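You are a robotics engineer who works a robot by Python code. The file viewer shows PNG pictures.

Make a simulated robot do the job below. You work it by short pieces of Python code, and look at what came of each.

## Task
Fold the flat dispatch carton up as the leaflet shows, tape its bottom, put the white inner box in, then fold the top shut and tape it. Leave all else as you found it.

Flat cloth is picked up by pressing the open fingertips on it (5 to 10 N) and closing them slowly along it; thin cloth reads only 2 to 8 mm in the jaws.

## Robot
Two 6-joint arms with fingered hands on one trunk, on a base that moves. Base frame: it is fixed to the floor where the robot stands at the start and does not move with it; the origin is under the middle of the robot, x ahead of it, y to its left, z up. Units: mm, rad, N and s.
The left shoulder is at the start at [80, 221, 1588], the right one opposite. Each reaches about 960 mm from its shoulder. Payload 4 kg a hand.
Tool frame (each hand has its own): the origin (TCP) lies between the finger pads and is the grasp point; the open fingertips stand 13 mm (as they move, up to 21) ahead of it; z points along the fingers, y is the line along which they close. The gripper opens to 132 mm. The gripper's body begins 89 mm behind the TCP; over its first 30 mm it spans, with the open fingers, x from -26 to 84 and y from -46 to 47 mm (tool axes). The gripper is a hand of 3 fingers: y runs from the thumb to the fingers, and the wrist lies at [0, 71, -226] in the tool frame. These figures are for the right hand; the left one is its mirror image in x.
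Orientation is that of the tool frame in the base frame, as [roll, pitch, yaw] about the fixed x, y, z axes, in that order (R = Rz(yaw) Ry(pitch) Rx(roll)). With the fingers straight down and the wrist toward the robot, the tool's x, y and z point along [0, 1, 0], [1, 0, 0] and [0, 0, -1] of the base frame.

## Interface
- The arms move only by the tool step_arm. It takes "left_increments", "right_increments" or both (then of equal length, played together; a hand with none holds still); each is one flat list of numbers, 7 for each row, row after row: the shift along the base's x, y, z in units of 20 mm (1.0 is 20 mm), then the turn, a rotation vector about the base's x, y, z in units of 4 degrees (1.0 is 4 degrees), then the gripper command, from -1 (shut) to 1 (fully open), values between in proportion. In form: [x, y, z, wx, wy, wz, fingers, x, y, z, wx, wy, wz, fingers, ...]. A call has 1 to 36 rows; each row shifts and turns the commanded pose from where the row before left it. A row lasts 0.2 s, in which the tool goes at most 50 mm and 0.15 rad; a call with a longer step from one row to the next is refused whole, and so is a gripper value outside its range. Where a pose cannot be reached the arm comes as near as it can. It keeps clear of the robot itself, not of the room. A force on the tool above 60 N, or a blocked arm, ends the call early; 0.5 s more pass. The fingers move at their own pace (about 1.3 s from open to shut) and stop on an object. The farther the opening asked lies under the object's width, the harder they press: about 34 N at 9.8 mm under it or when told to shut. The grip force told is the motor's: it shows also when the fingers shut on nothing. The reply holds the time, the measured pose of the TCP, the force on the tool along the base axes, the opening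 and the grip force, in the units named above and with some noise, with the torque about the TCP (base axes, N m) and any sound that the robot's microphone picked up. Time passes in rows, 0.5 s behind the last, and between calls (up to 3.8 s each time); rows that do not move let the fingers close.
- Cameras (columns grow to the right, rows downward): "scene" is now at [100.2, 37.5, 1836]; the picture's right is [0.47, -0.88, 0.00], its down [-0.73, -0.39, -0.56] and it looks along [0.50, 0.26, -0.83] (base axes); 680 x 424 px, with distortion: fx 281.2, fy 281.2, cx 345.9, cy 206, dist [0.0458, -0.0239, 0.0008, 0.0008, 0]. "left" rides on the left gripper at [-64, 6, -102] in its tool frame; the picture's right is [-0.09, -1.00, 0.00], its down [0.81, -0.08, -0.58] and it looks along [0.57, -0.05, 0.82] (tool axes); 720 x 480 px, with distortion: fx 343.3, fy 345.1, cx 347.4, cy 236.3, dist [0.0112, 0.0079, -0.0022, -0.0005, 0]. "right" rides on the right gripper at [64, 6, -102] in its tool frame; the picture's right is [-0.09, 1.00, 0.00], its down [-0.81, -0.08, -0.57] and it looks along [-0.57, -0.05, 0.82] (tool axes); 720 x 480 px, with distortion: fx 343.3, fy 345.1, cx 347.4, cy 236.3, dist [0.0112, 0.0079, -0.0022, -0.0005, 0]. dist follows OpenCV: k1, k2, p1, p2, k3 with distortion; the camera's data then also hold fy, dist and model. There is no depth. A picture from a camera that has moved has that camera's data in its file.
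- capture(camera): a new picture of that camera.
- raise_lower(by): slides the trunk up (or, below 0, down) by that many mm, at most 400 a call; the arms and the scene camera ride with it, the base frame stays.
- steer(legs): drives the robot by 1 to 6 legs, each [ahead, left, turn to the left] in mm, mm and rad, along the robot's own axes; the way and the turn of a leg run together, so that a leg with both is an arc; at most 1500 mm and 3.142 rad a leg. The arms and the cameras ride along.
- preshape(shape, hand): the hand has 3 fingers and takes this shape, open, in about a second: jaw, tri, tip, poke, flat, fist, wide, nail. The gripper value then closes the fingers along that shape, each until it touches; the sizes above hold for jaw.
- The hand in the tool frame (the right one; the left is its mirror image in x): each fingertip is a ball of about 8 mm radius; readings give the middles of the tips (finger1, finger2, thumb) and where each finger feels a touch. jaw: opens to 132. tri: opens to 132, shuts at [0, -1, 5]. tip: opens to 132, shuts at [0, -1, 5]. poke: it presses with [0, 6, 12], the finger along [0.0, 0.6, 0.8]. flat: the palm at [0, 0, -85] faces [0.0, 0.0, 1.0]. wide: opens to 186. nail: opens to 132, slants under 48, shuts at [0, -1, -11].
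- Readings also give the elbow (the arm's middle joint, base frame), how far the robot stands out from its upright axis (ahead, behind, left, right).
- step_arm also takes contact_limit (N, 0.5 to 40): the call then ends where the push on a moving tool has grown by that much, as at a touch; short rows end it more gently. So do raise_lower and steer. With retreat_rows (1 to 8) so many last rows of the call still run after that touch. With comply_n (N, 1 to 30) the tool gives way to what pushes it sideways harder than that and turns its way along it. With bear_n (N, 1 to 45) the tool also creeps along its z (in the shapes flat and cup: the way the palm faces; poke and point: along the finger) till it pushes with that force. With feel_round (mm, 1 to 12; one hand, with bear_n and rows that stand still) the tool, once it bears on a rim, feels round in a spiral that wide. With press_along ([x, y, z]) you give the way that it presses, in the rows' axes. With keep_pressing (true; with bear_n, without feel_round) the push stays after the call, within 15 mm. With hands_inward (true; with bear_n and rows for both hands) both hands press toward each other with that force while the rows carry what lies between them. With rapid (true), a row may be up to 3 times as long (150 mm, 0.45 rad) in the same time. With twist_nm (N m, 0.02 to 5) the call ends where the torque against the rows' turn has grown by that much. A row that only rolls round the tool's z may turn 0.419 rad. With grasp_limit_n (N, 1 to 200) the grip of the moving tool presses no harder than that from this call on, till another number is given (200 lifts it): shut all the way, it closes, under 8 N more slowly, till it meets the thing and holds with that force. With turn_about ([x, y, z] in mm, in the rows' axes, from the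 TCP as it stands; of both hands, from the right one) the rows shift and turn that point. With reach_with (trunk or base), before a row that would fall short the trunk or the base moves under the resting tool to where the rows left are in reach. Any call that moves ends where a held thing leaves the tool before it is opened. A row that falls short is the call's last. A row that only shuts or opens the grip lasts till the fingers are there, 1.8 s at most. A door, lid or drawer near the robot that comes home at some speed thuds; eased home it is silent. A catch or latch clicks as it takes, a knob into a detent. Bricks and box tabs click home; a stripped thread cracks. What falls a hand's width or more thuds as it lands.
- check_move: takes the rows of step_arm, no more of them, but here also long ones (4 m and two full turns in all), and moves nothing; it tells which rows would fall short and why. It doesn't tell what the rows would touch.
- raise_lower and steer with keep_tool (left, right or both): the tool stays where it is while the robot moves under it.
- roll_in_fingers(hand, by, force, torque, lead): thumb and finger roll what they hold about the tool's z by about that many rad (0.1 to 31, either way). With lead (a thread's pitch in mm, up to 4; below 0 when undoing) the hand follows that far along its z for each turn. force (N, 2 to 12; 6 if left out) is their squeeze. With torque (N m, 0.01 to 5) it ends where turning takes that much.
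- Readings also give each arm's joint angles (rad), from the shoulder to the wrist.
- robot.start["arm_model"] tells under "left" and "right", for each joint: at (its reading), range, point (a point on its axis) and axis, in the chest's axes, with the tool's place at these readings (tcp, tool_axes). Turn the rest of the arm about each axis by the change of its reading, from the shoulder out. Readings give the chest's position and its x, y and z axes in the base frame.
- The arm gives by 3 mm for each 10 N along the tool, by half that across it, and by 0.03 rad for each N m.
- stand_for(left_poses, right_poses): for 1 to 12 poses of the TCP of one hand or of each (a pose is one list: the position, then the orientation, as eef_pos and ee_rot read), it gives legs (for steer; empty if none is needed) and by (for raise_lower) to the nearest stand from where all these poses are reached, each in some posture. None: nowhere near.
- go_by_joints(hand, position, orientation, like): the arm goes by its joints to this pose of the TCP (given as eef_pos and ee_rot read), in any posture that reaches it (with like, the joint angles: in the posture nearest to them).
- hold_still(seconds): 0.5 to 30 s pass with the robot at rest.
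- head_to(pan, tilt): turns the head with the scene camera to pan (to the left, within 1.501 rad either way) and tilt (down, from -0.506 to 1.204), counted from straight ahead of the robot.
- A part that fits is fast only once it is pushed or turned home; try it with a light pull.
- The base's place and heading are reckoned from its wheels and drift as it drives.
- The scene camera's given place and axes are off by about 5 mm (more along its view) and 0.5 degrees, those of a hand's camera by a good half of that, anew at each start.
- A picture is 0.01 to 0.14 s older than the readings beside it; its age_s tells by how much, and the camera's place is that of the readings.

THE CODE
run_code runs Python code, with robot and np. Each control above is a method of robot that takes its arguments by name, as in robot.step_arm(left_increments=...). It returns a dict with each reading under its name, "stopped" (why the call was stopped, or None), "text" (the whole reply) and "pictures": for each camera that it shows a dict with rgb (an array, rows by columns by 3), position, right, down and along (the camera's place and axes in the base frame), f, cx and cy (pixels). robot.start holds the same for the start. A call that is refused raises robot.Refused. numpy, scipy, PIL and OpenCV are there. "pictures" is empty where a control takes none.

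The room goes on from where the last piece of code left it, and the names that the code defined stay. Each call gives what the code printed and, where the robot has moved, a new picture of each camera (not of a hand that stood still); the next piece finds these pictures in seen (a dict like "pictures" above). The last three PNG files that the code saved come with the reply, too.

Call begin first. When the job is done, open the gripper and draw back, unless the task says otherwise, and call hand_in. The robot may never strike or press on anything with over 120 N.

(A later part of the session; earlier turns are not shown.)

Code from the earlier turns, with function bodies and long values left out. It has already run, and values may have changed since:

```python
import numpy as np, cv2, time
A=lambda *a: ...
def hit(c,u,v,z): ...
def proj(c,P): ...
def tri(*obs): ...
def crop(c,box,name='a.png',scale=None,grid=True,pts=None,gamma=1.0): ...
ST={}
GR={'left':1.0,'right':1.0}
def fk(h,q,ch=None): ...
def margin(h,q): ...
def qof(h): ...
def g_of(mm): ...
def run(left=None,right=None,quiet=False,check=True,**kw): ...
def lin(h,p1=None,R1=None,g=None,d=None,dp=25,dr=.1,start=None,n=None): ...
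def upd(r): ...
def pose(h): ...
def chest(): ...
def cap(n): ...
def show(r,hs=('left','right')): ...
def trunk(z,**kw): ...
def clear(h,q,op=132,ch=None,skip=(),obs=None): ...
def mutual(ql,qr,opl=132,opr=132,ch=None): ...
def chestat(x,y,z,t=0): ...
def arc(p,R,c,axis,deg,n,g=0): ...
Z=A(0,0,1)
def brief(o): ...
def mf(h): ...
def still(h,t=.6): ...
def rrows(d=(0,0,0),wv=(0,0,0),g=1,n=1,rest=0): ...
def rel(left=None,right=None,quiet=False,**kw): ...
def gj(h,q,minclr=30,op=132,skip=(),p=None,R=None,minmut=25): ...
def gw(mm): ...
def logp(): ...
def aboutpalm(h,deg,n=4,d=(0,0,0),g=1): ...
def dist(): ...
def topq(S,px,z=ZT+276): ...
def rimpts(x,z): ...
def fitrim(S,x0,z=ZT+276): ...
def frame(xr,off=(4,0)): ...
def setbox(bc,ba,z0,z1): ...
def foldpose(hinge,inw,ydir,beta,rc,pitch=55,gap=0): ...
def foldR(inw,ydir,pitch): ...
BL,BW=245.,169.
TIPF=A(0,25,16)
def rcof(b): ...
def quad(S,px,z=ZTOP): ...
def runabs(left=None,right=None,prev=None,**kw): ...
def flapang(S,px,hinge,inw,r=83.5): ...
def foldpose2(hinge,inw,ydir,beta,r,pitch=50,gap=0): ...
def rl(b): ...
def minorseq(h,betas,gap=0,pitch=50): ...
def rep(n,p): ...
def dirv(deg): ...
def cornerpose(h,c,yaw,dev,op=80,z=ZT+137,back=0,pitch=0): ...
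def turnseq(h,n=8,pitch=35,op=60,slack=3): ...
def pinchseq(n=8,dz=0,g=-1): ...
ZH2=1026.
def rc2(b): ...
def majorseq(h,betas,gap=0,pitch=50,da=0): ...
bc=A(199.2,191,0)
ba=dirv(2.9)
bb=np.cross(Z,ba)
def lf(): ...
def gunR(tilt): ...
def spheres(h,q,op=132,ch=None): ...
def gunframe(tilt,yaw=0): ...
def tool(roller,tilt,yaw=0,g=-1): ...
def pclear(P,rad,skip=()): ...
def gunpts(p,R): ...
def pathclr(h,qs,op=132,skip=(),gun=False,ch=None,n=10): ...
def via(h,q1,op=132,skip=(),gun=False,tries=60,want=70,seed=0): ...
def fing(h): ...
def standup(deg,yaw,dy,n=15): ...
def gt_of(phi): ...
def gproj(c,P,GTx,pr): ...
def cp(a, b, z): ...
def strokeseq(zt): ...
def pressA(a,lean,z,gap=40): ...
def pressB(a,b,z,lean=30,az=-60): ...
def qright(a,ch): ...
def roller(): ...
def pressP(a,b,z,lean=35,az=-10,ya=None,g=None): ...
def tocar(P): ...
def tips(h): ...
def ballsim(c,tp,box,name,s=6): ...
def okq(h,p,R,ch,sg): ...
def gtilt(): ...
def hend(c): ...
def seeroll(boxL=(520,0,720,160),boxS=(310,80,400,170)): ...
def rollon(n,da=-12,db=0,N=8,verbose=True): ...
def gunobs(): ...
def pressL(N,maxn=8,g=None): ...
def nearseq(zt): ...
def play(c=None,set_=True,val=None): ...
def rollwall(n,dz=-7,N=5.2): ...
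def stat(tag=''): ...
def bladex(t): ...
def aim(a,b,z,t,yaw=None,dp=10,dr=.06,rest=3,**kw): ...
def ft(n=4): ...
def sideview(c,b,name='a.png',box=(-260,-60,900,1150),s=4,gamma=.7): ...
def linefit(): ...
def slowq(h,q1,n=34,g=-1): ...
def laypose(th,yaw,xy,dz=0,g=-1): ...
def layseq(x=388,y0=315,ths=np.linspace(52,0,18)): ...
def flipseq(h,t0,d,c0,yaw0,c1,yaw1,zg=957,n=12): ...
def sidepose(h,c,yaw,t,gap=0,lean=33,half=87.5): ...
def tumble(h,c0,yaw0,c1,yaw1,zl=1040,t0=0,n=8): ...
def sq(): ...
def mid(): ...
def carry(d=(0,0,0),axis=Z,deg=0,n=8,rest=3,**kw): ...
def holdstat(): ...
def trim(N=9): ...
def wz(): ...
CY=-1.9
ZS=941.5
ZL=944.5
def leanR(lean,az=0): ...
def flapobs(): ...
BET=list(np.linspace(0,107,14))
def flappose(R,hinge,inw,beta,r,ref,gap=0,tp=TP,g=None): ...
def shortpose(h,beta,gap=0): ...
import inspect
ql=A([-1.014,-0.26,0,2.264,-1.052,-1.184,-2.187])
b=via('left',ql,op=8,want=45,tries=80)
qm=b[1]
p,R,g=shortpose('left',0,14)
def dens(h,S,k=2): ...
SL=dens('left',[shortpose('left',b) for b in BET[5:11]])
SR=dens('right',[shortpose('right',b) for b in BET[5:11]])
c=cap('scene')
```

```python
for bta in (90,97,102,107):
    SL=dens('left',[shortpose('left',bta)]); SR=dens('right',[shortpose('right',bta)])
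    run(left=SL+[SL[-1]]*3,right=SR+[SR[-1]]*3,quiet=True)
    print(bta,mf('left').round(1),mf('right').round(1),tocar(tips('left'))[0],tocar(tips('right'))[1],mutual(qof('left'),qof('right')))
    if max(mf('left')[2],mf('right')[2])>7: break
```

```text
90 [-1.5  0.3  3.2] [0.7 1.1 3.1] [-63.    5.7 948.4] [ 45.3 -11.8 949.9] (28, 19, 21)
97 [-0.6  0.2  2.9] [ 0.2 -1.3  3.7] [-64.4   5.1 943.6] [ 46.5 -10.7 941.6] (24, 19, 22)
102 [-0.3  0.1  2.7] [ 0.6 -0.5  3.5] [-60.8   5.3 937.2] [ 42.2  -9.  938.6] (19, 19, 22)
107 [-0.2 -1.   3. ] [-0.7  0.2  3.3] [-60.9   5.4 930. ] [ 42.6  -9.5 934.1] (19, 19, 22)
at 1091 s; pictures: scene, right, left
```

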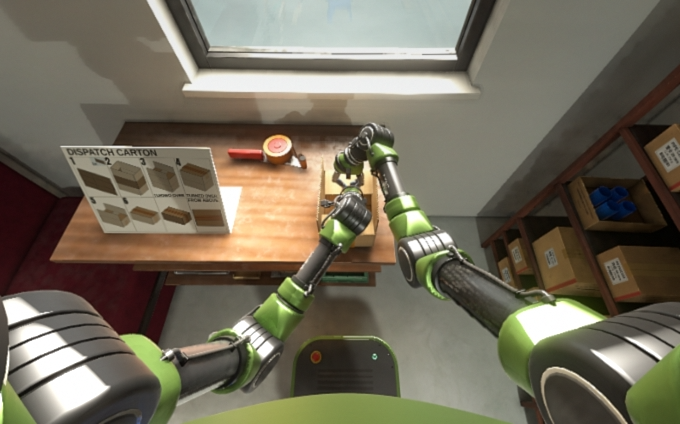

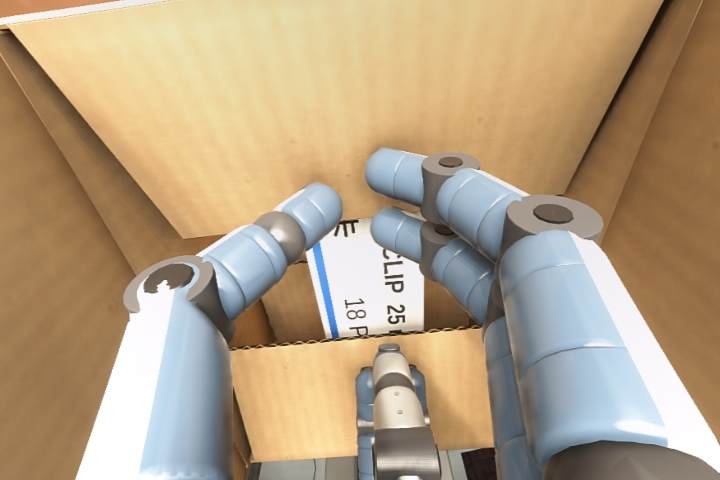

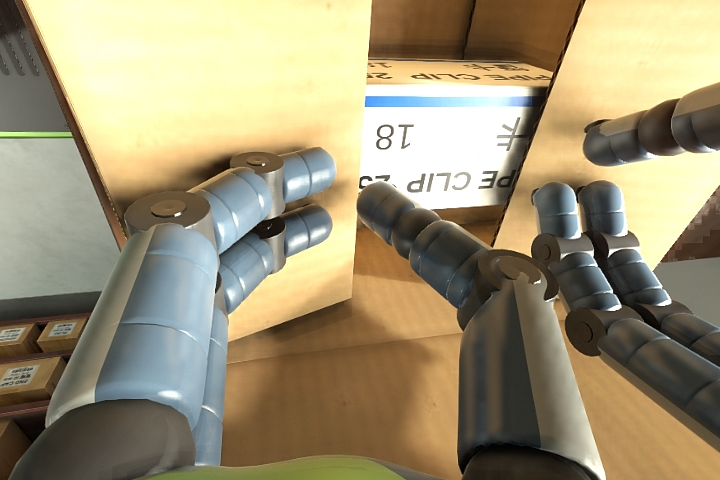

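```python
for i in range(4):
    dl=-2 if mf('left')[2]<4.3 else 0; dr=-2 if mf('right')[2]<4.5 else 0
    if dl==0 and dr==0: break
    rel(left=rrows((0,0,dl),g=g_of(8),n=1,rest=4),right=rrows((0,0,dr),g=g_of(8),n=1,rest=4),quiet=True)
    print(dl,dr,mf('left').round(1),mf('right').round(1),tocar(tips('left'))[0],tocar(tips('right'))[1])
```

```text
-2 -2 [-0.3  0.1  2.6] [-0.1  0.3  2.9] [-60.1   5.1 930.5] [ 43.   -8.6 931.2]
-2 -2 [-0.   0.4  3. ] [-1.6  0.1  5.7] [-62.1   5.8 926. ] [ 43.5  -9.6 931.5]
-2 0 [-0.1  0.1  5.1] [-2.3  0.1  7.4] [-61.6   5.4 927.2] [ 43.5  -9.2 931.8]
at 1095 s; pictures: scene, left
```

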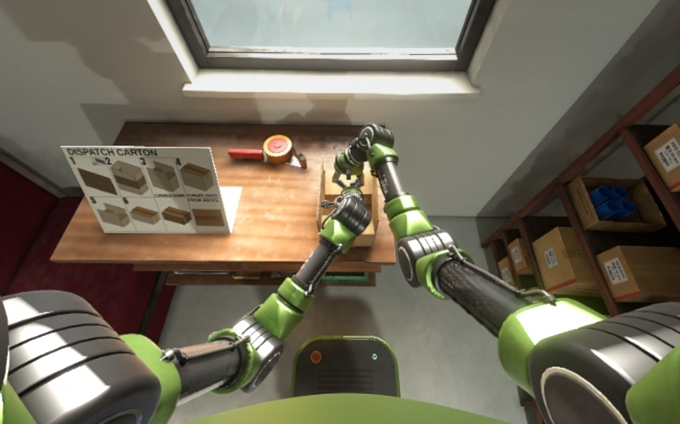

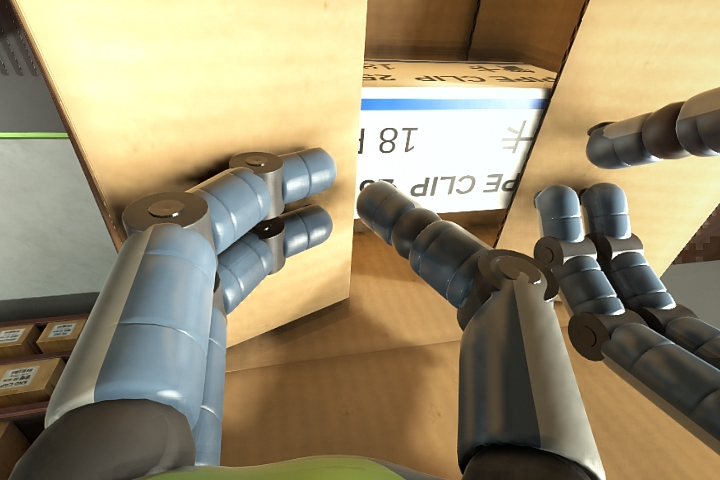

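```python
rel(left=rrows((0,0,.7),g=g_of(8),n=1,rest=3),right=rrows((0,0,1.7),g=g_of(8),n=1,rest=3),quiet=True)
for i in range(3):
    upd(robot.hold_still(seconds=5)); print(mf('left').round(2),mf('right').round(2))
for bta in (102,97,90,84,78,72):
    SL=dens('left',[shortpose('left',bta)]); SR=dens('right',[shortpose('right',bta)])
    run(left=SL+[SL[-1]]*4,right=SR+[SR[-1]]*4,quiet=True)
    print(bta,mf('left').round(1),mf('right').round(1),tocar(tips('left'))[0],tocar(tips('right'))[1],ST.get('left_touch'),ST.get('right_touch'))
```

```text
[ 0.6  -1.25  3.93] [-1.63  1.04  3.34]
[ 0.86 -0.48  4.17] [-1.75  0.59  3.46]
[0.9  0.04 4.7 ] [-1.7   0.34  3.43]
102 [0.1 0.1 1.2] [-1.1  0.2  1.6] [-59.4   4.2 936.2] [ 46.2  -9.8 936.5] [[-11.1, 14.3, 13.1], None, None] [[16.8, 10.9, 15.3], None, None]
97 [0.3 0.  0.5] [-0.1 -0.5  1.3] [-63.    5.5 942.3] [ 45.1  -8.  941.9] [[-8.0, 9.9, 14.6], [16.1, 11.0, 14.2], None] [[15.7, 10.2, 13.9], None, None]
90 [ 0.1 -0.   0.1] [ 0.  -0.1  0.6] [-63.8   4.4 950.6] [ 44.8  -9.2 947.9] [[-8.0, 9.9, 14.6], [16.1, 11.0, 14.2], None] [None, None, [5.0, -14.5, 15.3]]
84 [-0.1 -0.2  0. ] [ 0. -0. -0.] [-66.    5.4 956.1] [ 48.6 -10.4 957.9] [[-8.0, 9.9, 14.6], [16.1, 11.0, 14.2], None] [None, None, [5.0, -14.5, 15.3]]
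78 [ 0.1  0.2 -0.1] [-0.3 -0.5  0.1] [-69.6   5.3 962. ] [ 50.2 -10.1 964.6] [[-8.0, 9.9, 14.6], [16.1, 11.0, 14.2], None] [None, None, [5.0, -14.5, 15.3]]
72 [-0.  -0.1  0.1] [-0.1  0.1  0.1] [-74.7   4.6 966.9] [ 56.9  -9.4 971.2] [[-8.0, 9.9, 14.6], [16.1, 11.0, 14.2], None] [None, None, [5.0, -14.5, 15.3]]
at 1120 s; pictures: scene, right, left
```

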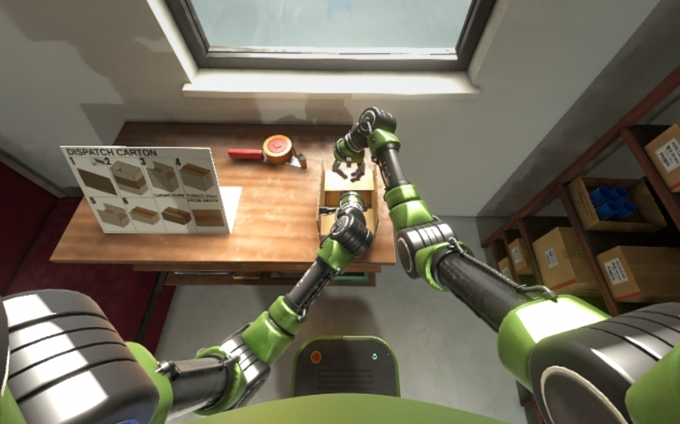

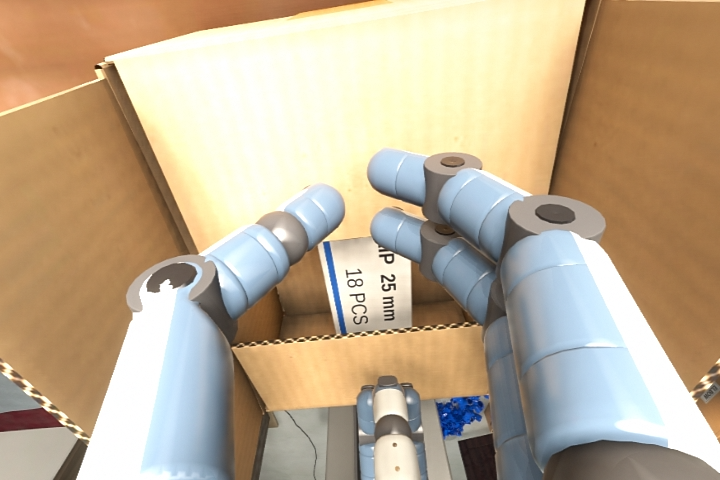

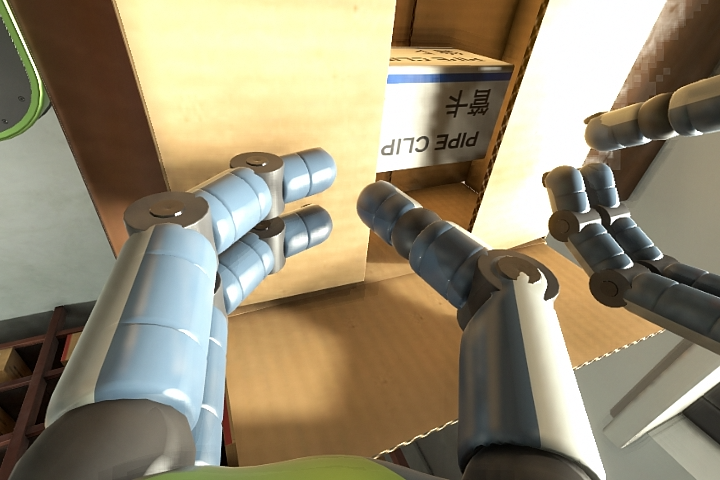

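```python
from PIL import Image, ImageDraw
def overlay(c,name,lines,scale=1.5):
    im=Image.fromarray(c['rgb']).resize((int(c['rgb'].shape[1]*scale),int(c['rgb'].shape[0]*scale)),Image.LANCZOS); d=ImageDraw.Draw(im)
    for P0,P1,col in lines:
        pts=[A(proj(c,P0+(P1-P0)*s)).ravel()[:2]*scale+(scale-1)/2 for s in np.linspace(0,1,12)]
        d.line([tuple(p) for p in pts],fill=col,width=1)
    im.save(name)
def shortedge(sg,beta,L=84,w=81):
    b=np.radians(beta); a=sg*(122.5-L*np.sin(b)); z=ZS+L*np.cos(b)
    return cp(a,-w,z),cp(a,w,z)
L=[]
for sg in(-1,1):
    for bta,col in((90,'red'),(80,'blue'),(70,'green')): L.append((*shortedge(sg,bta),col))
    L.append((cp(sg*122.5,-81,ZS),cp(sg*122.5,81,ZS),'magenta'))
    L.append((cp(-117,sg*85.5,ZL),cp(117,sg*85.5,ZL),'cyan'))
    L.append((cp(-117,sg*85.5,ZL+84),cp(117,sg*85.5,ZL+84),'cyan'))
cl=cap('left'); cr=cap('right'); overlay(cl,'l.png',L); overlay(cr,'r.png',L)
```

```text
at 1120 s; pictures: l.png, r.png
```

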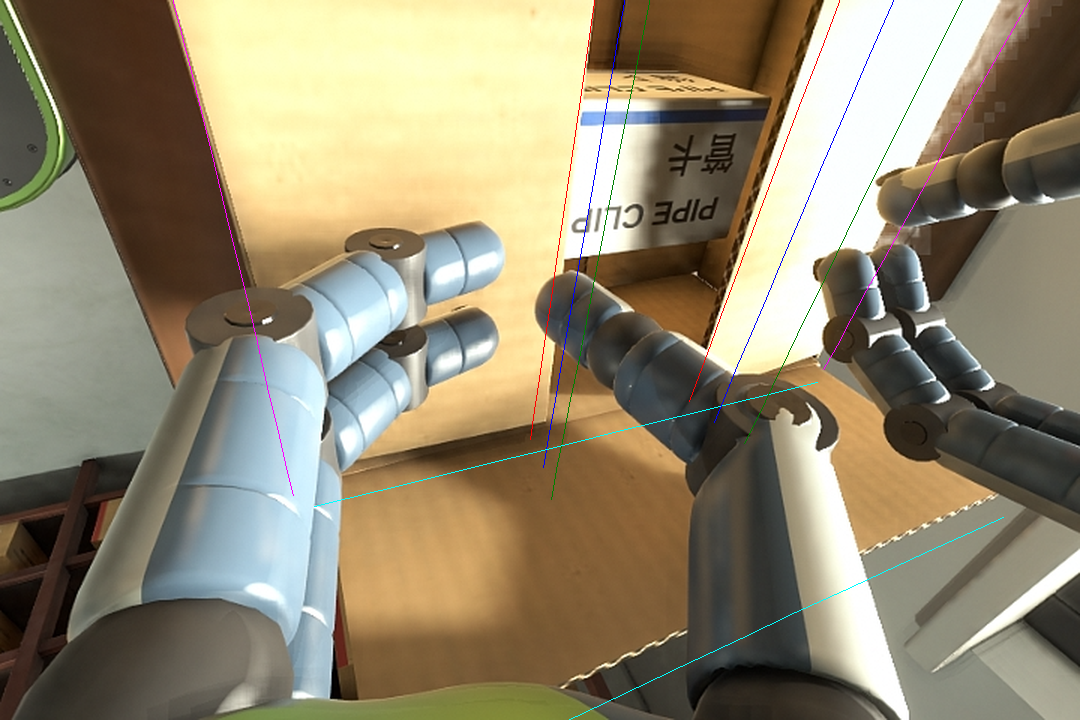

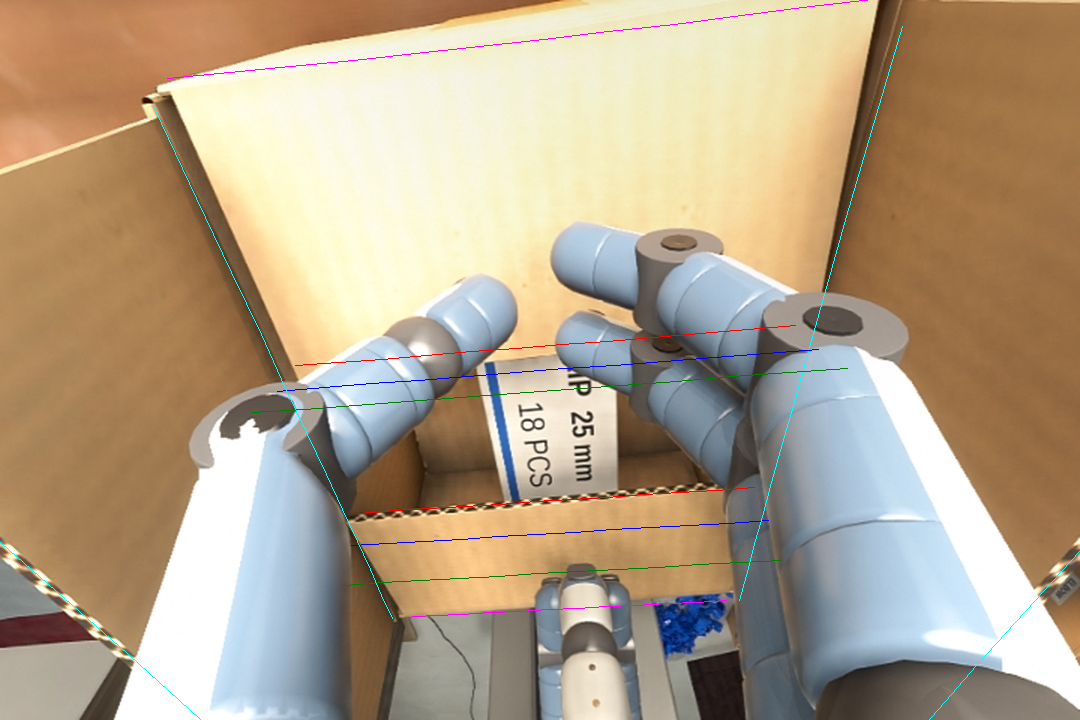

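```python
rel(left=rrows((-25,0,130),g=g_of(8),n=8,rest=2),right=rrows((5,0,130),g=g_of(8),n=8,rest=2))
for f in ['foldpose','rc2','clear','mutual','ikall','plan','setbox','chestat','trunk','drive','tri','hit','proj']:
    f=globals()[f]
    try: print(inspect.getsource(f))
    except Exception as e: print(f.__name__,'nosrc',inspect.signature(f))
print(BW,ZH2,bc,ba,bb,[rc2(b) for b in (0,30,60,90,100)])
```

```text
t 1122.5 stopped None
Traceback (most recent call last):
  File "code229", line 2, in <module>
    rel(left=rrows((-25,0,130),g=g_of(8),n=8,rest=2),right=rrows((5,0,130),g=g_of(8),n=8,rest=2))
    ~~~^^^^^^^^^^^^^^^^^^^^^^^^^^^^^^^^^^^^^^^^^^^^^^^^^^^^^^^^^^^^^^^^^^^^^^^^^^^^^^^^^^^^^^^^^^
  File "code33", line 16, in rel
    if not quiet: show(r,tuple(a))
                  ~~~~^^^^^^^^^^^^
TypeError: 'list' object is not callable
at 1123 s; pictures: scene, right, left
```

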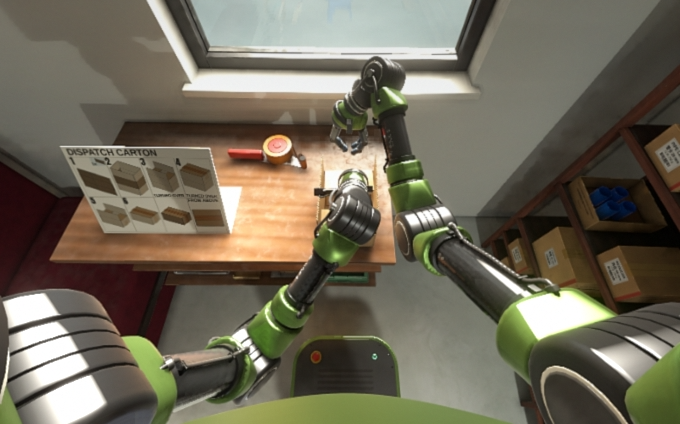

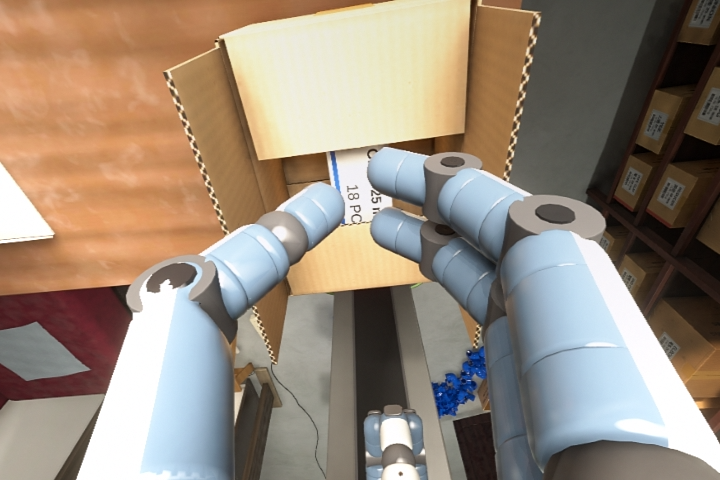

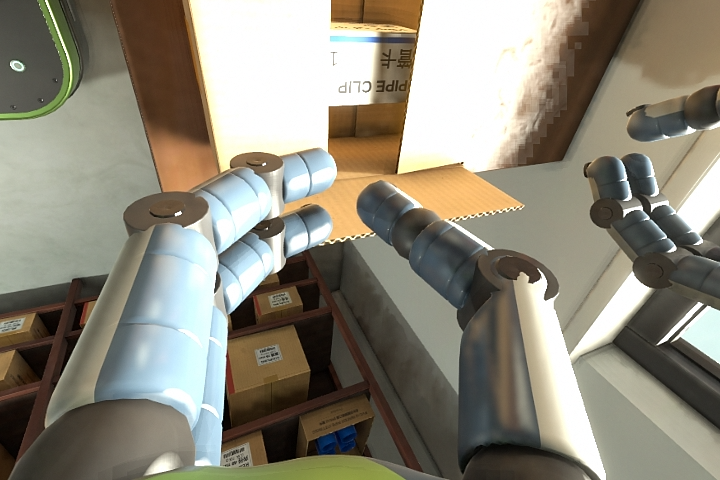

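```python
import dis,types
def uses(name):
    out=[]
    def has(co): return name in co.co_names or any(has(k) for k in co.co_consts if isinstance(k,types.CodeType))
    for k,v in list(globals().items()):
        if isinstance(v,types.FunctionType) and has(v.__code__): out.append(k)
    return out
print(uses('L'))
for n in ('b','c','p','R','g','f','cl','cr','SL','SR','ql','qm','dl','dr','sg','i','bta','dens','overlay','uses','d','col'): print(n,uses(n))
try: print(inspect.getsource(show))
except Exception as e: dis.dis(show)
```

```text
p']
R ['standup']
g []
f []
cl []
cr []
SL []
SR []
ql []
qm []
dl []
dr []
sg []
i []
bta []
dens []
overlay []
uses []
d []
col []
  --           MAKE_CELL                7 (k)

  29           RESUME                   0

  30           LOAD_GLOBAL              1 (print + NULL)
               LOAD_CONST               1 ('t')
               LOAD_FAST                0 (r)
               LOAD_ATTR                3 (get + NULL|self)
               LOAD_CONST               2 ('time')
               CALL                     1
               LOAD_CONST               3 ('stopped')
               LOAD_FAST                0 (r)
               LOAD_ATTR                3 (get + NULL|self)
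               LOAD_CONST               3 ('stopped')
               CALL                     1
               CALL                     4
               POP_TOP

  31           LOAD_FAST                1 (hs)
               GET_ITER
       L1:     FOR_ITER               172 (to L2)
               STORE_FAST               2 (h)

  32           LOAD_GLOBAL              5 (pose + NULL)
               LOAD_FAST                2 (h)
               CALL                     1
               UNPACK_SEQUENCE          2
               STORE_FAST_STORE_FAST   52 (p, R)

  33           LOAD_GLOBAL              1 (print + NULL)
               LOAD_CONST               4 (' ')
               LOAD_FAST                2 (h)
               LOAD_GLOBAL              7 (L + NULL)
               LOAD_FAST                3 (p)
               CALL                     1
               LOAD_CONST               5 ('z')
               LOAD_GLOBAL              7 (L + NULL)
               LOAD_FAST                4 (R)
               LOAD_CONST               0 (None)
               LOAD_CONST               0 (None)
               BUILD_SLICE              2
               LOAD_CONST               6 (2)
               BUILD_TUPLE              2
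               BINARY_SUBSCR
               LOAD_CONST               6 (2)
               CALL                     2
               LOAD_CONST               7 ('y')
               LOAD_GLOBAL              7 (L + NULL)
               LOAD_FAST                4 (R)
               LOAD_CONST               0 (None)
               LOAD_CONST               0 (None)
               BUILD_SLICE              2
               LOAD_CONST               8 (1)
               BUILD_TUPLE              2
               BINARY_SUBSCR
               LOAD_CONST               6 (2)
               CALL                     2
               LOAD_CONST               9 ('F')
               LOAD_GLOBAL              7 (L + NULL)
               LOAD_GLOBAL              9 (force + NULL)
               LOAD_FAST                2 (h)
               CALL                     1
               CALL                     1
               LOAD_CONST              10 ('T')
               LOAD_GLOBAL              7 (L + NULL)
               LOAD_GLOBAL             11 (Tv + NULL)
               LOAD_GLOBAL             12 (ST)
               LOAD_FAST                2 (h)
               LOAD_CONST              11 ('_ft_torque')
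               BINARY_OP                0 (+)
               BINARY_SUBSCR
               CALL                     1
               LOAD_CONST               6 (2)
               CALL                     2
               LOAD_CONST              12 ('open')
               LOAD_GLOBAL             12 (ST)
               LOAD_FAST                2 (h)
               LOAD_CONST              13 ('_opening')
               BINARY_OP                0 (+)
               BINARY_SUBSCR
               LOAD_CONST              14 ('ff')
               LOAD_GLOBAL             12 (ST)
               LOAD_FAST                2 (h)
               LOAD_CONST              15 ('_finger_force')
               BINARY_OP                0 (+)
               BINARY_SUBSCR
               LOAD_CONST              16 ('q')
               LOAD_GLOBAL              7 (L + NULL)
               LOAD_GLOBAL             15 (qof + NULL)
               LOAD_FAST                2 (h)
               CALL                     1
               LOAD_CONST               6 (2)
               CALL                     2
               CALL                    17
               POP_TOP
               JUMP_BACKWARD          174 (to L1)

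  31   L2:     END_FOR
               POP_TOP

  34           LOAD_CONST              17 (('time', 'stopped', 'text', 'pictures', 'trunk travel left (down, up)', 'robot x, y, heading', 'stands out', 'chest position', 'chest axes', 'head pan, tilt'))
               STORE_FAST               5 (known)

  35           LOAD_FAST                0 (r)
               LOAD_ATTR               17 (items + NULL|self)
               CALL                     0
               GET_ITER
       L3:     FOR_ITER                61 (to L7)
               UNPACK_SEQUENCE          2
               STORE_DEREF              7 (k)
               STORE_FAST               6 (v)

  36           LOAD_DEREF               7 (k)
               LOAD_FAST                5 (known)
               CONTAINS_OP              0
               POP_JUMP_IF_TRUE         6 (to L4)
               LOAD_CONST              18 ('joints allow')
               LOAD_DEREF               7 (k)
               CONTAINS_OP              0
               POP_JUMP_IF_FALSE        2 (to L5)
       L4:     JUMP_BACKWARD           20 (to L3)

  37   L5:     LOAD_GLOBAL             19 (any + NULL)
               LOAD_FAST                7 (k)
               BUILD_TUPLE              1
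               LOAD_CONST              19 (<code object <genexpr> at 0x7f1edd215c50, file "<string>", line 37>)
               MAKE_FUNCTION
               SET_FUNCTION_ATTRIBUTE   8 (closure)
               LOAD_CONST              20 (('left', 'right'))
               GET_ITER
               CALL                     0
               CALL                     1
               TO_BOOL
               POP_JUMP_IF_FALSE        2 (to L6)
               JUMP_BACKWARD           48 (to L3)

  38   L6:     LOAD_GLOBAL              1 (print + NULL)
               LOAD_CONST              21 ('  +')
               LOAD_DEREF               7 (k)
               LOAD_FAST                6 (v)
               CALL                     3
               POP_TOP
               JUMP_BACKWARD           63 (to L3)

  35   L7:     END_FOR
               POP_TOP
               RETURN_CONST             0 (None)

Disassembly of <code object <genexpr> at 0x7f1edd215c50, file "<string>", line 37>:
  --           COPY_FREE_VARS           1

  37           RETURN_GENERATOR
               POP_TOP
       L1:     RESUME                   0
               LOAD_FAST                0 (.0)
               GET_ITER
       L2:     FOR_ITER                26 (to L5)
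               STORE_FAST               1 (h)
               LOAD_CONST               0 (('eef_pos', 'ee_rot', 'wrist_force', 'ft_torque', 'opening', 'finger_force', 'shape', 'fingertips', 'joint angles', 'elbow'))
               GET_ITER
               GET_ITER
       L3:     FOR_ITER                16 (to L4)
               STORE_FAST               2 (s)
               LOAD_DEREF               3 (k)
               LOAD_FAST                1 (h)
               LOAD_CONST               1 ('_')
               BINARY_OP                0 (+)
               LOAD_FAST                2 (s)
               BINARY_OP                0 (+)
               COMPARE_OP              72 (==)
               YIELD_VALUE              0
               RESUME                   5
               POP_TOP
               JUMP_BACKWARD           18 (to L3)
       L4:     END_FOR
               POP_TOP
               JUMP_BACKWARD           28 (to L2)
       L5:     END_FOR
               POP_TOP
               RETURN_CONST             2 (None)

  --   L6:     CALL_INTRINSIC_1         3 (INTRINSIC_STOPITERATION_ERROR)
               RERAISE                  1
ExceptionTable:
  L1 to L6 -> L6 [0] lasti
at 1123 s; pictures: none, as the robot has not moved
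```

```python
def L(x,n=1): return np.round(A(x,dtype=float) if False else np.asarray(x,dtype=float),n).tolist()
print(uses('L'),uses('b'),uses('c'),uses('p'))
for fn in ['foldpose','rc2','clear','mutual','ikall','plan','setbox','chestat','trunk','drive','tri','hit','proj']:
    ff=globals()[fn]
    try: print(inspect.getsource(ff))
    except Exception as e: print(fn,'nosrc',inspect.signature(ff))
print(BW,ZH2,bc,ba,bb,[rc2(x) for x in (0,30,60,90,100)])
cr=cap('right'); crop(cr,(140,0,580,400),'r.png')
```

```text
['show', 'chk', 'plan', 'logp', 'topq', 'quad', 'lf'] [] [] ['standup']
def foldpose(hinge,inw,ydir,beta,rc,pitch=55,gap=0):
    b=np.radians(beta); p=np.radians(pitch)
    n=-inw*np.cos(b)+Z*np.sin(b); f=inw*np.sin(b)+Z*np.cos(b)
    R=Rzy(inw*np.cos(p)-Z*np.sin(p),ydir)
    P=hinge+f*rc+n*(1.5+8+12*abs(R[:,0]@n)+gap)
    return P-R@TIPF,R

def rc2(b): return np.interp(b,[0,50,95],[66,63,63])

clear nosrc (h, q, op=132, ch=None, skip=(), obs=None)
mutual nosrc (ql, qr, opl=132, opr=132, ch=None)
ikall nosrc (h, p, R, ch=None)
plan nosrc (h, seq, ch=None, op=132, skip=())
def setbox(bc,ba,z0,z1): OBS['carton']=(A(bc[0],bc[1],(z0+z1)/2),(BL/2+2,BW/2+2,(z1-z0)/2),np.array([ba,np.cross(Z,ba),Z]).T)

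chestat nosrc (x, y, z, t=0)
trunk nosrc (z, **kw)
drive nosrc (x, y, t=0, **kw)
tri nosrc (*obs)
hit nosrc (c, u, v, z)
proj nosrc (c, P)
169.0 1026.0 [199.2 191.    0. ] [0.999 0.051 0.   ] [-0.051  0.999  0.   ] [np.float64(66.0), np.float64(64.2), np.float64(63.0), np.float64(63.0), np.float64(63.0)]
at 1123 s; pictures: r.png
```

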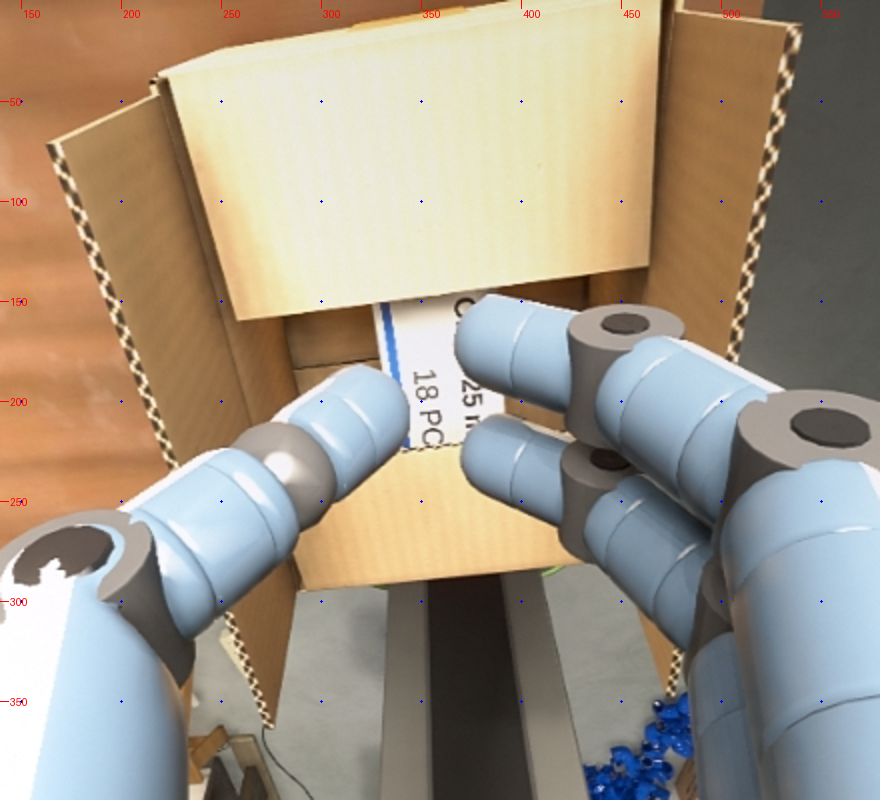

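```python
for nm,(u,v,z) in dict(Lfar=(166,71,1028.5),Lnear=(274,363,1028.5),Rfar=(537,12,1028.5),Rnear=(474,346,1028.5),sfL=(258,159,943),sfR=(464,132,943),hL=(222,37,943),nL=(291,294,943)).items():
    print(nm,tocar(hit(cr,u,v,z)))
cl=cap('left')
for nm,(u,v,z) in dict(Rfar=(524,205,1028.5),hRfar=(462,166,944.5),sfR=(397,173,943)).items():
    print(nm,tocar(hit(cl,u,v,z)))
print(TIPF)
```

```text
Lfar [[ 114.5   85.4 1028.5]]
Lnear [[-117.    85.1 1028.5]]
Rfar [[ 121.4  -84.9 1028.5]]
Rnear [[-110.7  -85.3 1028.5]]
sfL [[ 33.8  79.6 943. ]]
sfR [[ 39.9 -85.6 943. ]]
hL [[119.7  82.1 943. ]]
nL [[-119.5   82.   943. ]]
Rfar [[ 113.5  -75.  1028.5]]
hRfar [[115.8 -76.8 944.5]]
sfR [[ 39.2 -78.1 943. ]]
[ 0. 25. 16.]
at 1123 s; pictures: none, as the robot has not moved
```

```python
bc=cp(0,2,0); ba=dirv(CY); bb=dirv(CY+90); ZH2=944.5
BT=[0,15,30,45,60,75,90]
for cz in (1485,1420,1360,1330):
    ch=chestat(-398,159,cz)
    print('chest',cz)
    for h in('left','right'):
        S=majorseq(h,[0],gap=25)+majorseq(h,BT)
        for sgn in(-1,1):
            qs=[okq(h,s[0],s[1],ch,sgn) for s in S]
            if any(q is None for q in qs): print(' ',h,sgn,'unreach',[q is None for q in qs]); continue
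            print(' ',h,sgn,L(qs[0],2),L(qs[-1],2),round(min(margin(h,q) for q in qs),2),min(clear(h,q,8,ch,('carton','fl','fr')) for q in qs))
print(qof('left').round(2),qof('right').round(2))
```

```text
chest 1485
  left -1 unreach [True, False, False, False, False, False, False, False]
  left 1 [0.11, 0.24, 0.0, 1.63, -2.47, 1.2, 0.09] [-0.12, 0.21, 0.0, 1.52, -2.58, 0.96, 0.21] 0.28 (113, 'leaflet', 17)
  right -1 unreach [True, False, False, False, False, False, False, False]
  right 1 [0.16, 0.2, 0.0, 1.69, -2.48, 1.2, 0.11] [-0.08, 0.18, 0.0, 1.57, -2.6, 0.96, 0.24] 0.26 (115, 'table', 0)
chest 1420
  left -1 [0.11, 0.29, 0.0, 1.76, 0.64, -1.34, -2.94] [-0.12, 0.24, 0.0, 1.68, 0.51, -1.12, -2.82] 0.07 (113, 'leaflet', 17)
  left 1 [0.11, 0.29, 0.0, 1.76, -2.5, 1.34, 0.2] [-0.12, 0.24, 0.0, 1.68, -2.64, 1.12, 0.32] 0.23 (113, 'leaflet', 17)
  right -1 [0.16, 0.25, 0.0, 1.82, 0.63, -1.34, -2.91] [-0.08, 0.21, 0.0, 1.73, 0.49, -1.12, -2.79] 0.09 (115, 'table', 0)
  right 1 [0.16, 0.25, 0.0, 1.82, -2.51, 1.34, 0.23] [-0.08, 0.21, 0.0, 1.73, -2.66, 1.12, 0.35] 0.21 (115, 'table', 0)
chest 1360
  left -1 [0.11, 0.36, 0.0, 1.85, 0.62, -1.47, -2.84] [-0.12, 0.29, 0.0, 1.79, 0.48, -1.26, -2.74] 0.16 (113, 'leaflet', 17)
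  left 1 [0.11, 0.36, 0.0, 1.85, -2.52, 1.47, 0.3] [-0.12, 0.29, 0.0, 1.79, -2.67, 1.26, 0.4] 0.2 (113, 'leaflet', 17)
  right -1 [0.16, 0.32, 0.0, 1.91, 0.61, -1.48, -2.82] [-0.08, 0.26, 0.0, 1.84, 0.46, -1.26, -2.71] 0.18 (115, 'table', 0)
  right 1 [0.16, 0.32, 0.0, 1.91, -2.53, 1.48, 0.32] [-0.08, 0.26, 0.0, 1.84, -2.69, 1.26, 0.43] 0.18 (115, 'table', 0)
chest 1330
  left -1 [0.11, 0.4, 0.0, 1.89, 0.62, -1.53, -2.8] [-0.12, 0.33, 0.0, 1.84, 0.46, -1.33, -2.7] 0.21 (113, 'leaflet', 17)
  left 1 [0.11, 0.4, 0.0, 1.89, -2.52, 1.53, 0.35] [-0.12, 0.33, 0.0, 1.84, -2.68, 1.33, 0.44] 0.19 (113, 'leaflet', 17)
  right -1 [0.16, 0.37, 0.0, 1.94, 0.61, -1.54, -2.77] [-0.08, 0.29, 0.0, 1.89, 0.45, -1.34, -2.68] 0.23 (115, 'table', 0)
  right 1 [0.16, 0.37, 0.0, 1.94, -2.53, 1.54, 0.37] [-0.08, 0.29, 0.0, 1.89, -2.7, 1.34, 0.47] 0.17 (115, 'table', 0)
[-0.75  0.02  0.    2.19 -0.66 -1.3  -2.56] [-0.24  0.67  0.    1.37 -2.46  1.77 -1.06]
at 1123 s; pictures: none, as the robot has not moved
```

```python
r=trunk(1400,keep_tool='both'); print(chest()[0],pose('left')[0],pose('right')[0])
ch=chest()
PS={h:majorseq(h,[0],gap=30)[0] for h in('left','right')}
QS={}
for h,sgn in(('right',1),('left',-1)):
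    QS[h]=okq(h,PS[h][0]+Z*90,PS[h][1],ch,sgn); print(h,PS[h][0],QS[h],None if QS[h] is None else (margin(h,QS[h]),pathclr(h,[qof(h),QS[h]],op=8)))
```

```text
chest [-394.838  157.833 1399.   ] None
[-394.838  157.833 1399.   ] [  89.511  139.836 1106.3  ] [ 253.958  144.352 1108.7  ]
right [ 199.296    2.772 1022.757] [ 0.162  0.405  0.     1.957 -2.533  1.587  0.396] (0.32942536314294335, (33, 'other'))
left [ 208.81   289.568 1022.757] [ 0.134  0.436  0.     1.9    0.633 -1.578 -2.777] (0.2248718912183878, (-16, 'other'))
at 1124 s; pictures: scene
```

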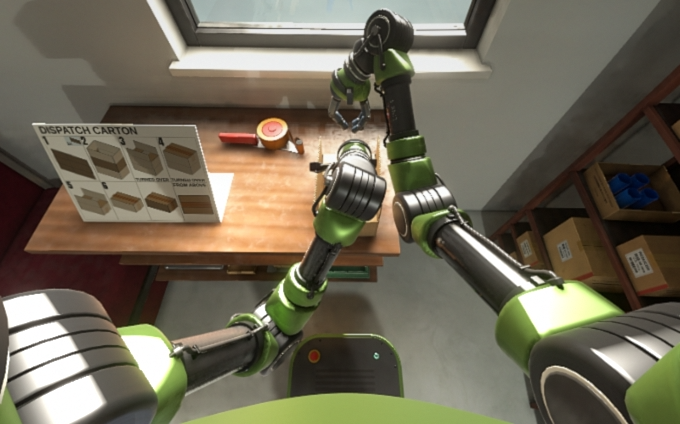

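```python
slowq('right',QS['right'],22,g_of(8))
pc=pathclr('left',[qof('left'),QS['left']],op=8); print(pc)
if pc[0]>25:
    slowq('left',QS['left'],22,g_of(8))
    for h in('left','right'): upd(robot.preshape(shape='flat',hand=h)); GR[h]=1
    print(fing('left'),fing('right'))
```

```text
t 1130.2 stopped None
  right [199.2, 2.8, 1113.5] z [0.03, 0.64, -0.77] y [-1.0, 0.04, -0.01] F [-0.2, 0.2, -0.6] T [0.0, 0.0, 0.01] open 7.1 ff 0.1 q [0.16, 0.4, 0.0, 1.98, -2.53, 1.59, 0.39]
  + left_mean force [-0.18, 0.24, -0.09]
  + right_mean force [-0.07, 0.02, -0.19]
(30, 'carton')
t 1135.1 stopped None
  left [207.6, 290.0, 1113.9] z [-0.02, -0.64, -0.77] y [-1.0, 0.04, -0.0] F [0.3, 0.3, -0.3] T [-0.05, 0.02, -0.01] open 7.6 ff 0.1 q [0.13, 0.43, 0.0, 1.92, 0.64, -1.59, -2.77]
  + left_mean force [-0.42, -0.43, 0.18]
  + right_mean force [-0.08, -0.14, -0.26]
{'finger_force': 0.0, 'fingertips': [[-11.6, 22.8, 16.0], [11.7, 23.1, 16.0], [0.1, 20.8, 2.3]]}
{'finger_force': 0.0, 'fingertips': [[11.9, 21.4, 16.3], [-12.0, 22.6, 16.2], [0.4, 22.2, 2.3]]}
None None
at 1137 s; pictures: scene, right, left
```

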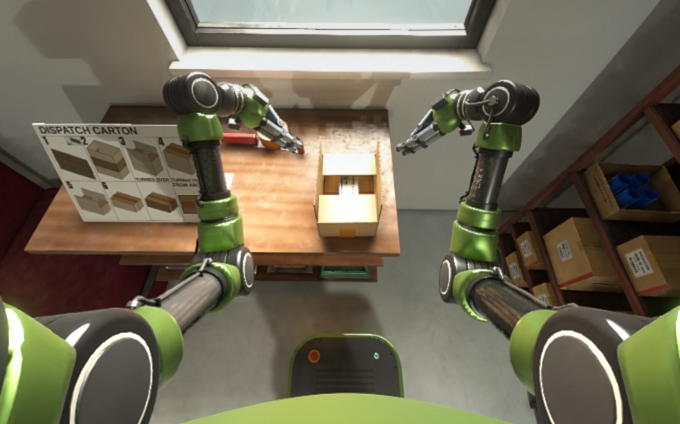

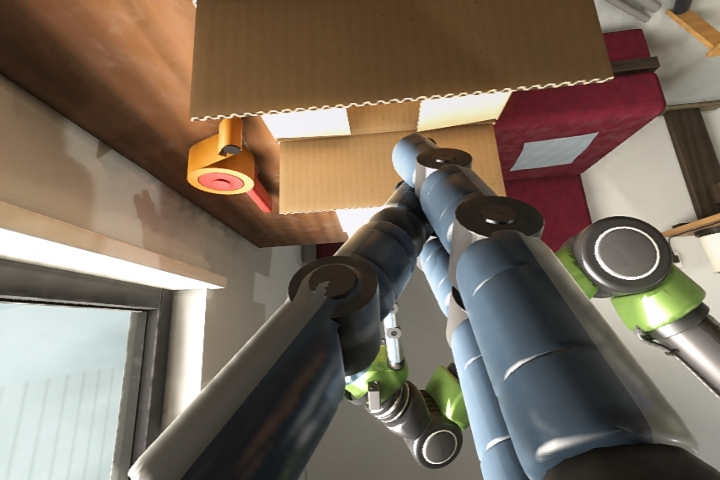

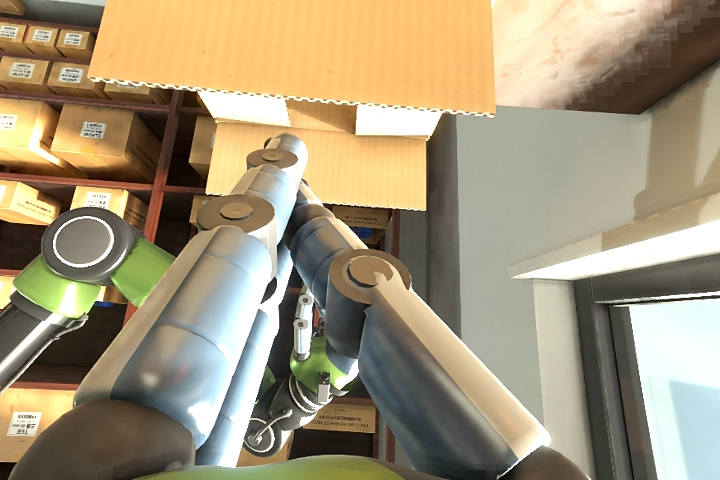

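```python
cl=cap('left'); cr=cap('right')
pts=dict(Lfar=((495,115),(280,213)),Lnear=((88,78),None),Rfar=((426,209),(190,119)),Rnear=((206,193),(613,78)))
for k,(a_,b_) in pts.items():
    s=k+' '
    s+=str(tocar(hit(cl,*a_,1028.5)))
    if b_:
        s+=str(tocar(hit(cr,*b_,1028.5)))
        t=tri((cl,*a_),(cr,*b_)); s+=' tri '+str(tocar(t[0] if isinstance(t,tuple) else t))
    print(s)
```

```text
Lfar [[ 107.1   93.9 1028.5]][[ 107.    79.4 1028.5]] tri [[ 109.6   89.1 1025. ]]
Lnear [[-117.3   91.9 1028.5]]
Rfar [[ 113.3  -64.2 1028.5]][[ 114.9  -87.1 1028.5]] tri [[ 118.4  -80.1 1023. ]]
Rnear [[-107.8  -68.2 1028.5]][[-116.2  -87.6 1028.5]] tri [[-116.3  -85.  1024.5]]
at 1137 s; pictures: none, as the robot has not moved
```

```python
bc=cp(0,3.5,0); ZH2=942.5
trunk(1340)
S={}
for h in('left','right'):
    s0=majorseq(h,[0],gap=30)[0]
    S[h]=lin(h,s0[0],s0[1],1,n=4)
    prev=s0
    for s in majorseq(h,[0],gap=15)+majorseq(h,[0],gap=5)+majorseq(h,[0,7,15,22,30,37,45]):
        S[h]+=lin(h,s[0],s[1],1,start=prev[:2],n=2); prev=s
    S[h]+=[S[h][-1]]*3
run(left=S['left'],right=S['right'])
c=cap('scene'); crop(c,(270,100,450,260),'s.png')
```

```text
chest [-394.685  157.67  1338.7  ] None
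t 1144.0 stopped None
  left [206.2, 207.1, 1007.8] z [-0.02, -0.64, -0.77] y [-1.0, 0.03, -0.0] F [0.1, 4.3, 3.0] T [-0.03, 0.04, -0.11] open 0.0 ff 0.1 q [-0.05, 0.35, 0.0, 1.89, 0.5, -1.42, -2.72]
  right [201.2, 89.3, 1007.1] z [0.02, 0.64, -0.77] y [-1.0, 0.03, 0.0] F [-0.5, -4.4, 1.1] T [-0.01, 0.04, 0.13] open 0.2 ff 0.0 q [-0.03, 0.32, 0.0, 1.93, -2.66, 1.43, 0.46]
  + left_mean force [-1.21, 4.48, 2.19]
  + right_mean force [1.65, -4.7, 1.6]
at 1144 s; pictures: scene, right, left, s.png
```

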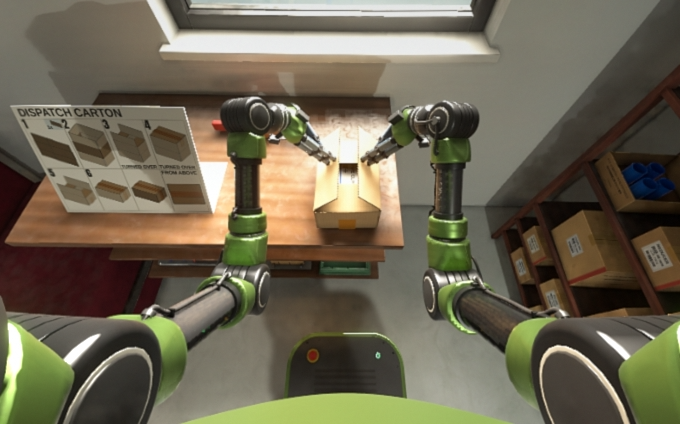

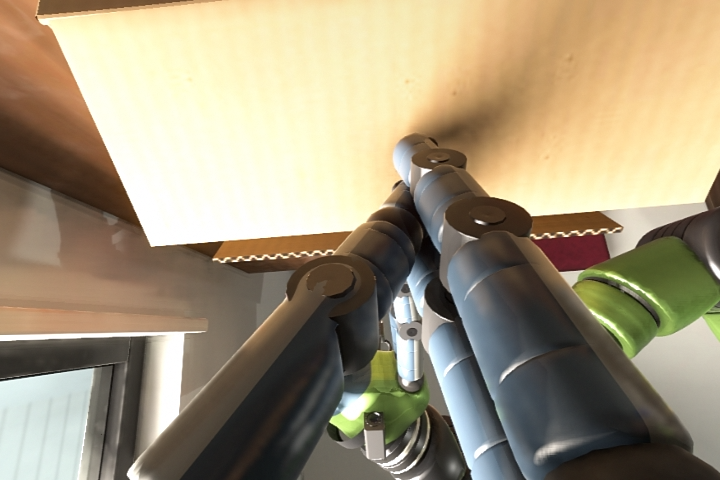

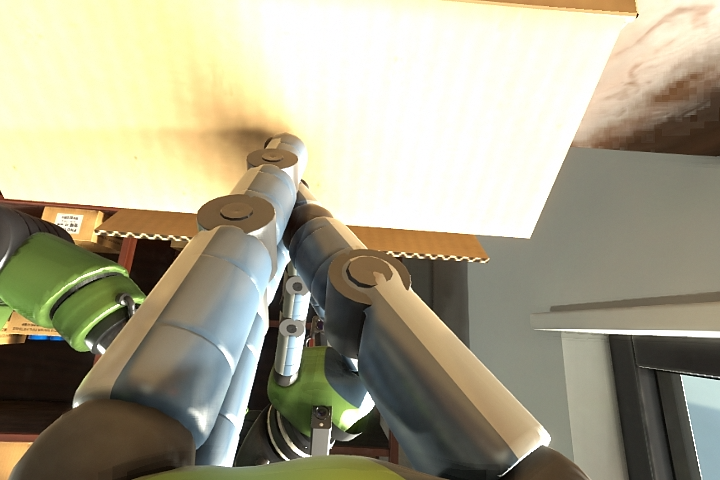

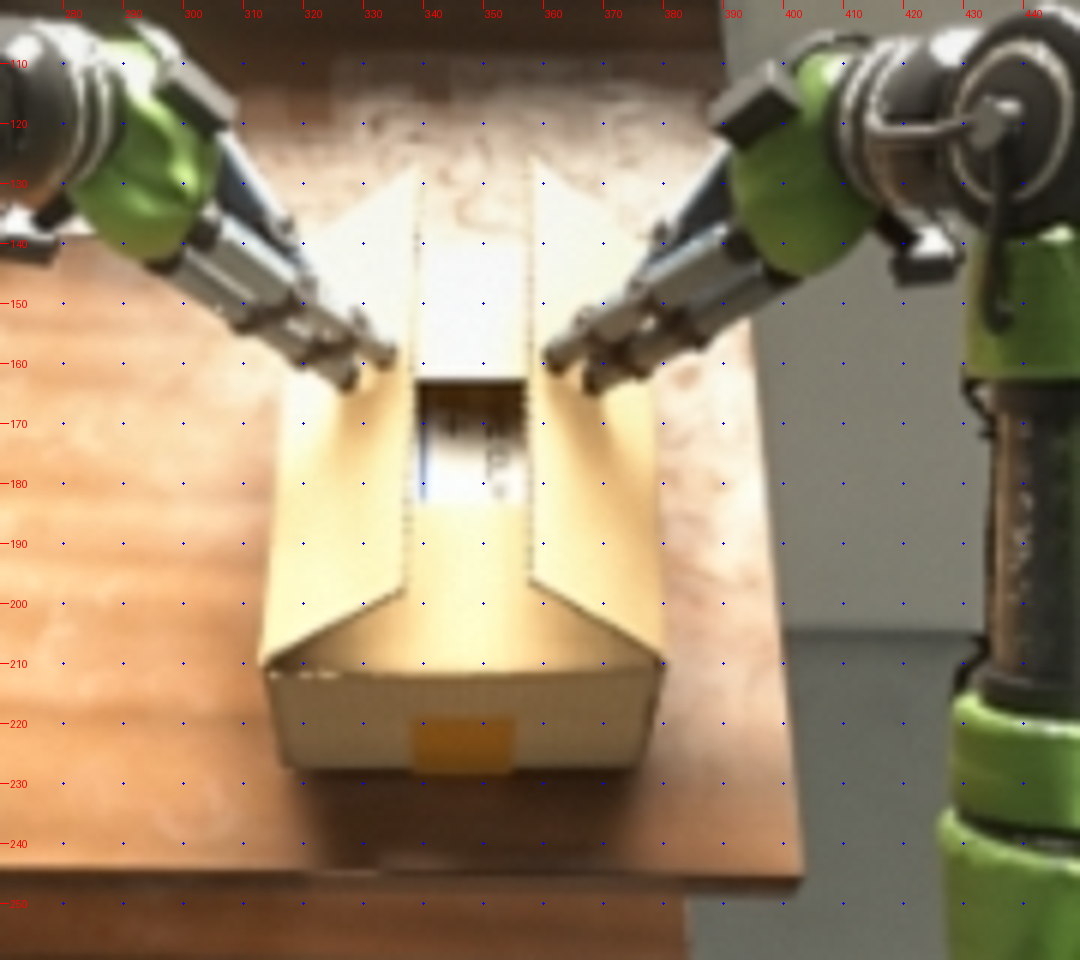

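```python
def majgo(bs,quiet=False,rest=3):
    S={}
    for h in('left','right'):
        S[h]=dens(h,majorseq(h,bs)); S[h]+=[S[h][-1]]*rest
    return run(left=S['left'],right=S['right'],quiet=quiet)
majgo([52,60,67,74,80,85])
print(tocar(tips('left')),tocar(tips('right')))
c=cap('scene'); crop(c,(270,100,450,260),'s.png')
```

```text
t 1147.6 stopped None
  left [205.4, 178.7, 976.7] z [-0.02, -0.64, -0.77] y [-1.0, 0.03, -0.0] F [0.6, 1.8, 4.1] T [0.05, 0.13, -0.07] open 0.0 ff 0.1 q [-0.11, 0.31, 0.0, 1.84, 0.47, -1.32, -2.71]
  right [203.6, 115.0, 977.9] z [0.03, 0.64, -0.76] y [-1.0, 0.04, -0.01] F [0.1, -2.6, 5.0] T [-0.05, 0.13, 0.08] open 0.2 ff 0.0 q [-0.08, 0.29, 0.0, 1.88, -2.7, 1.32, 0.46]
  + left_mean force [0.18, 2.31, 4.6]
  + right_mean force [0.95, -2.55, 4.95]
[[  2.5  33.2 957. ]
 [  1.5  15.4 972.3]
 [  1.6  33.9 976.4]] [[  4.7 -27.5 958.4]
 [  3.5  -9.5 973. ]
 [  4.6 -28.2 975.8]]
at 1148 s; pictures: scene, right, left, s.png
```

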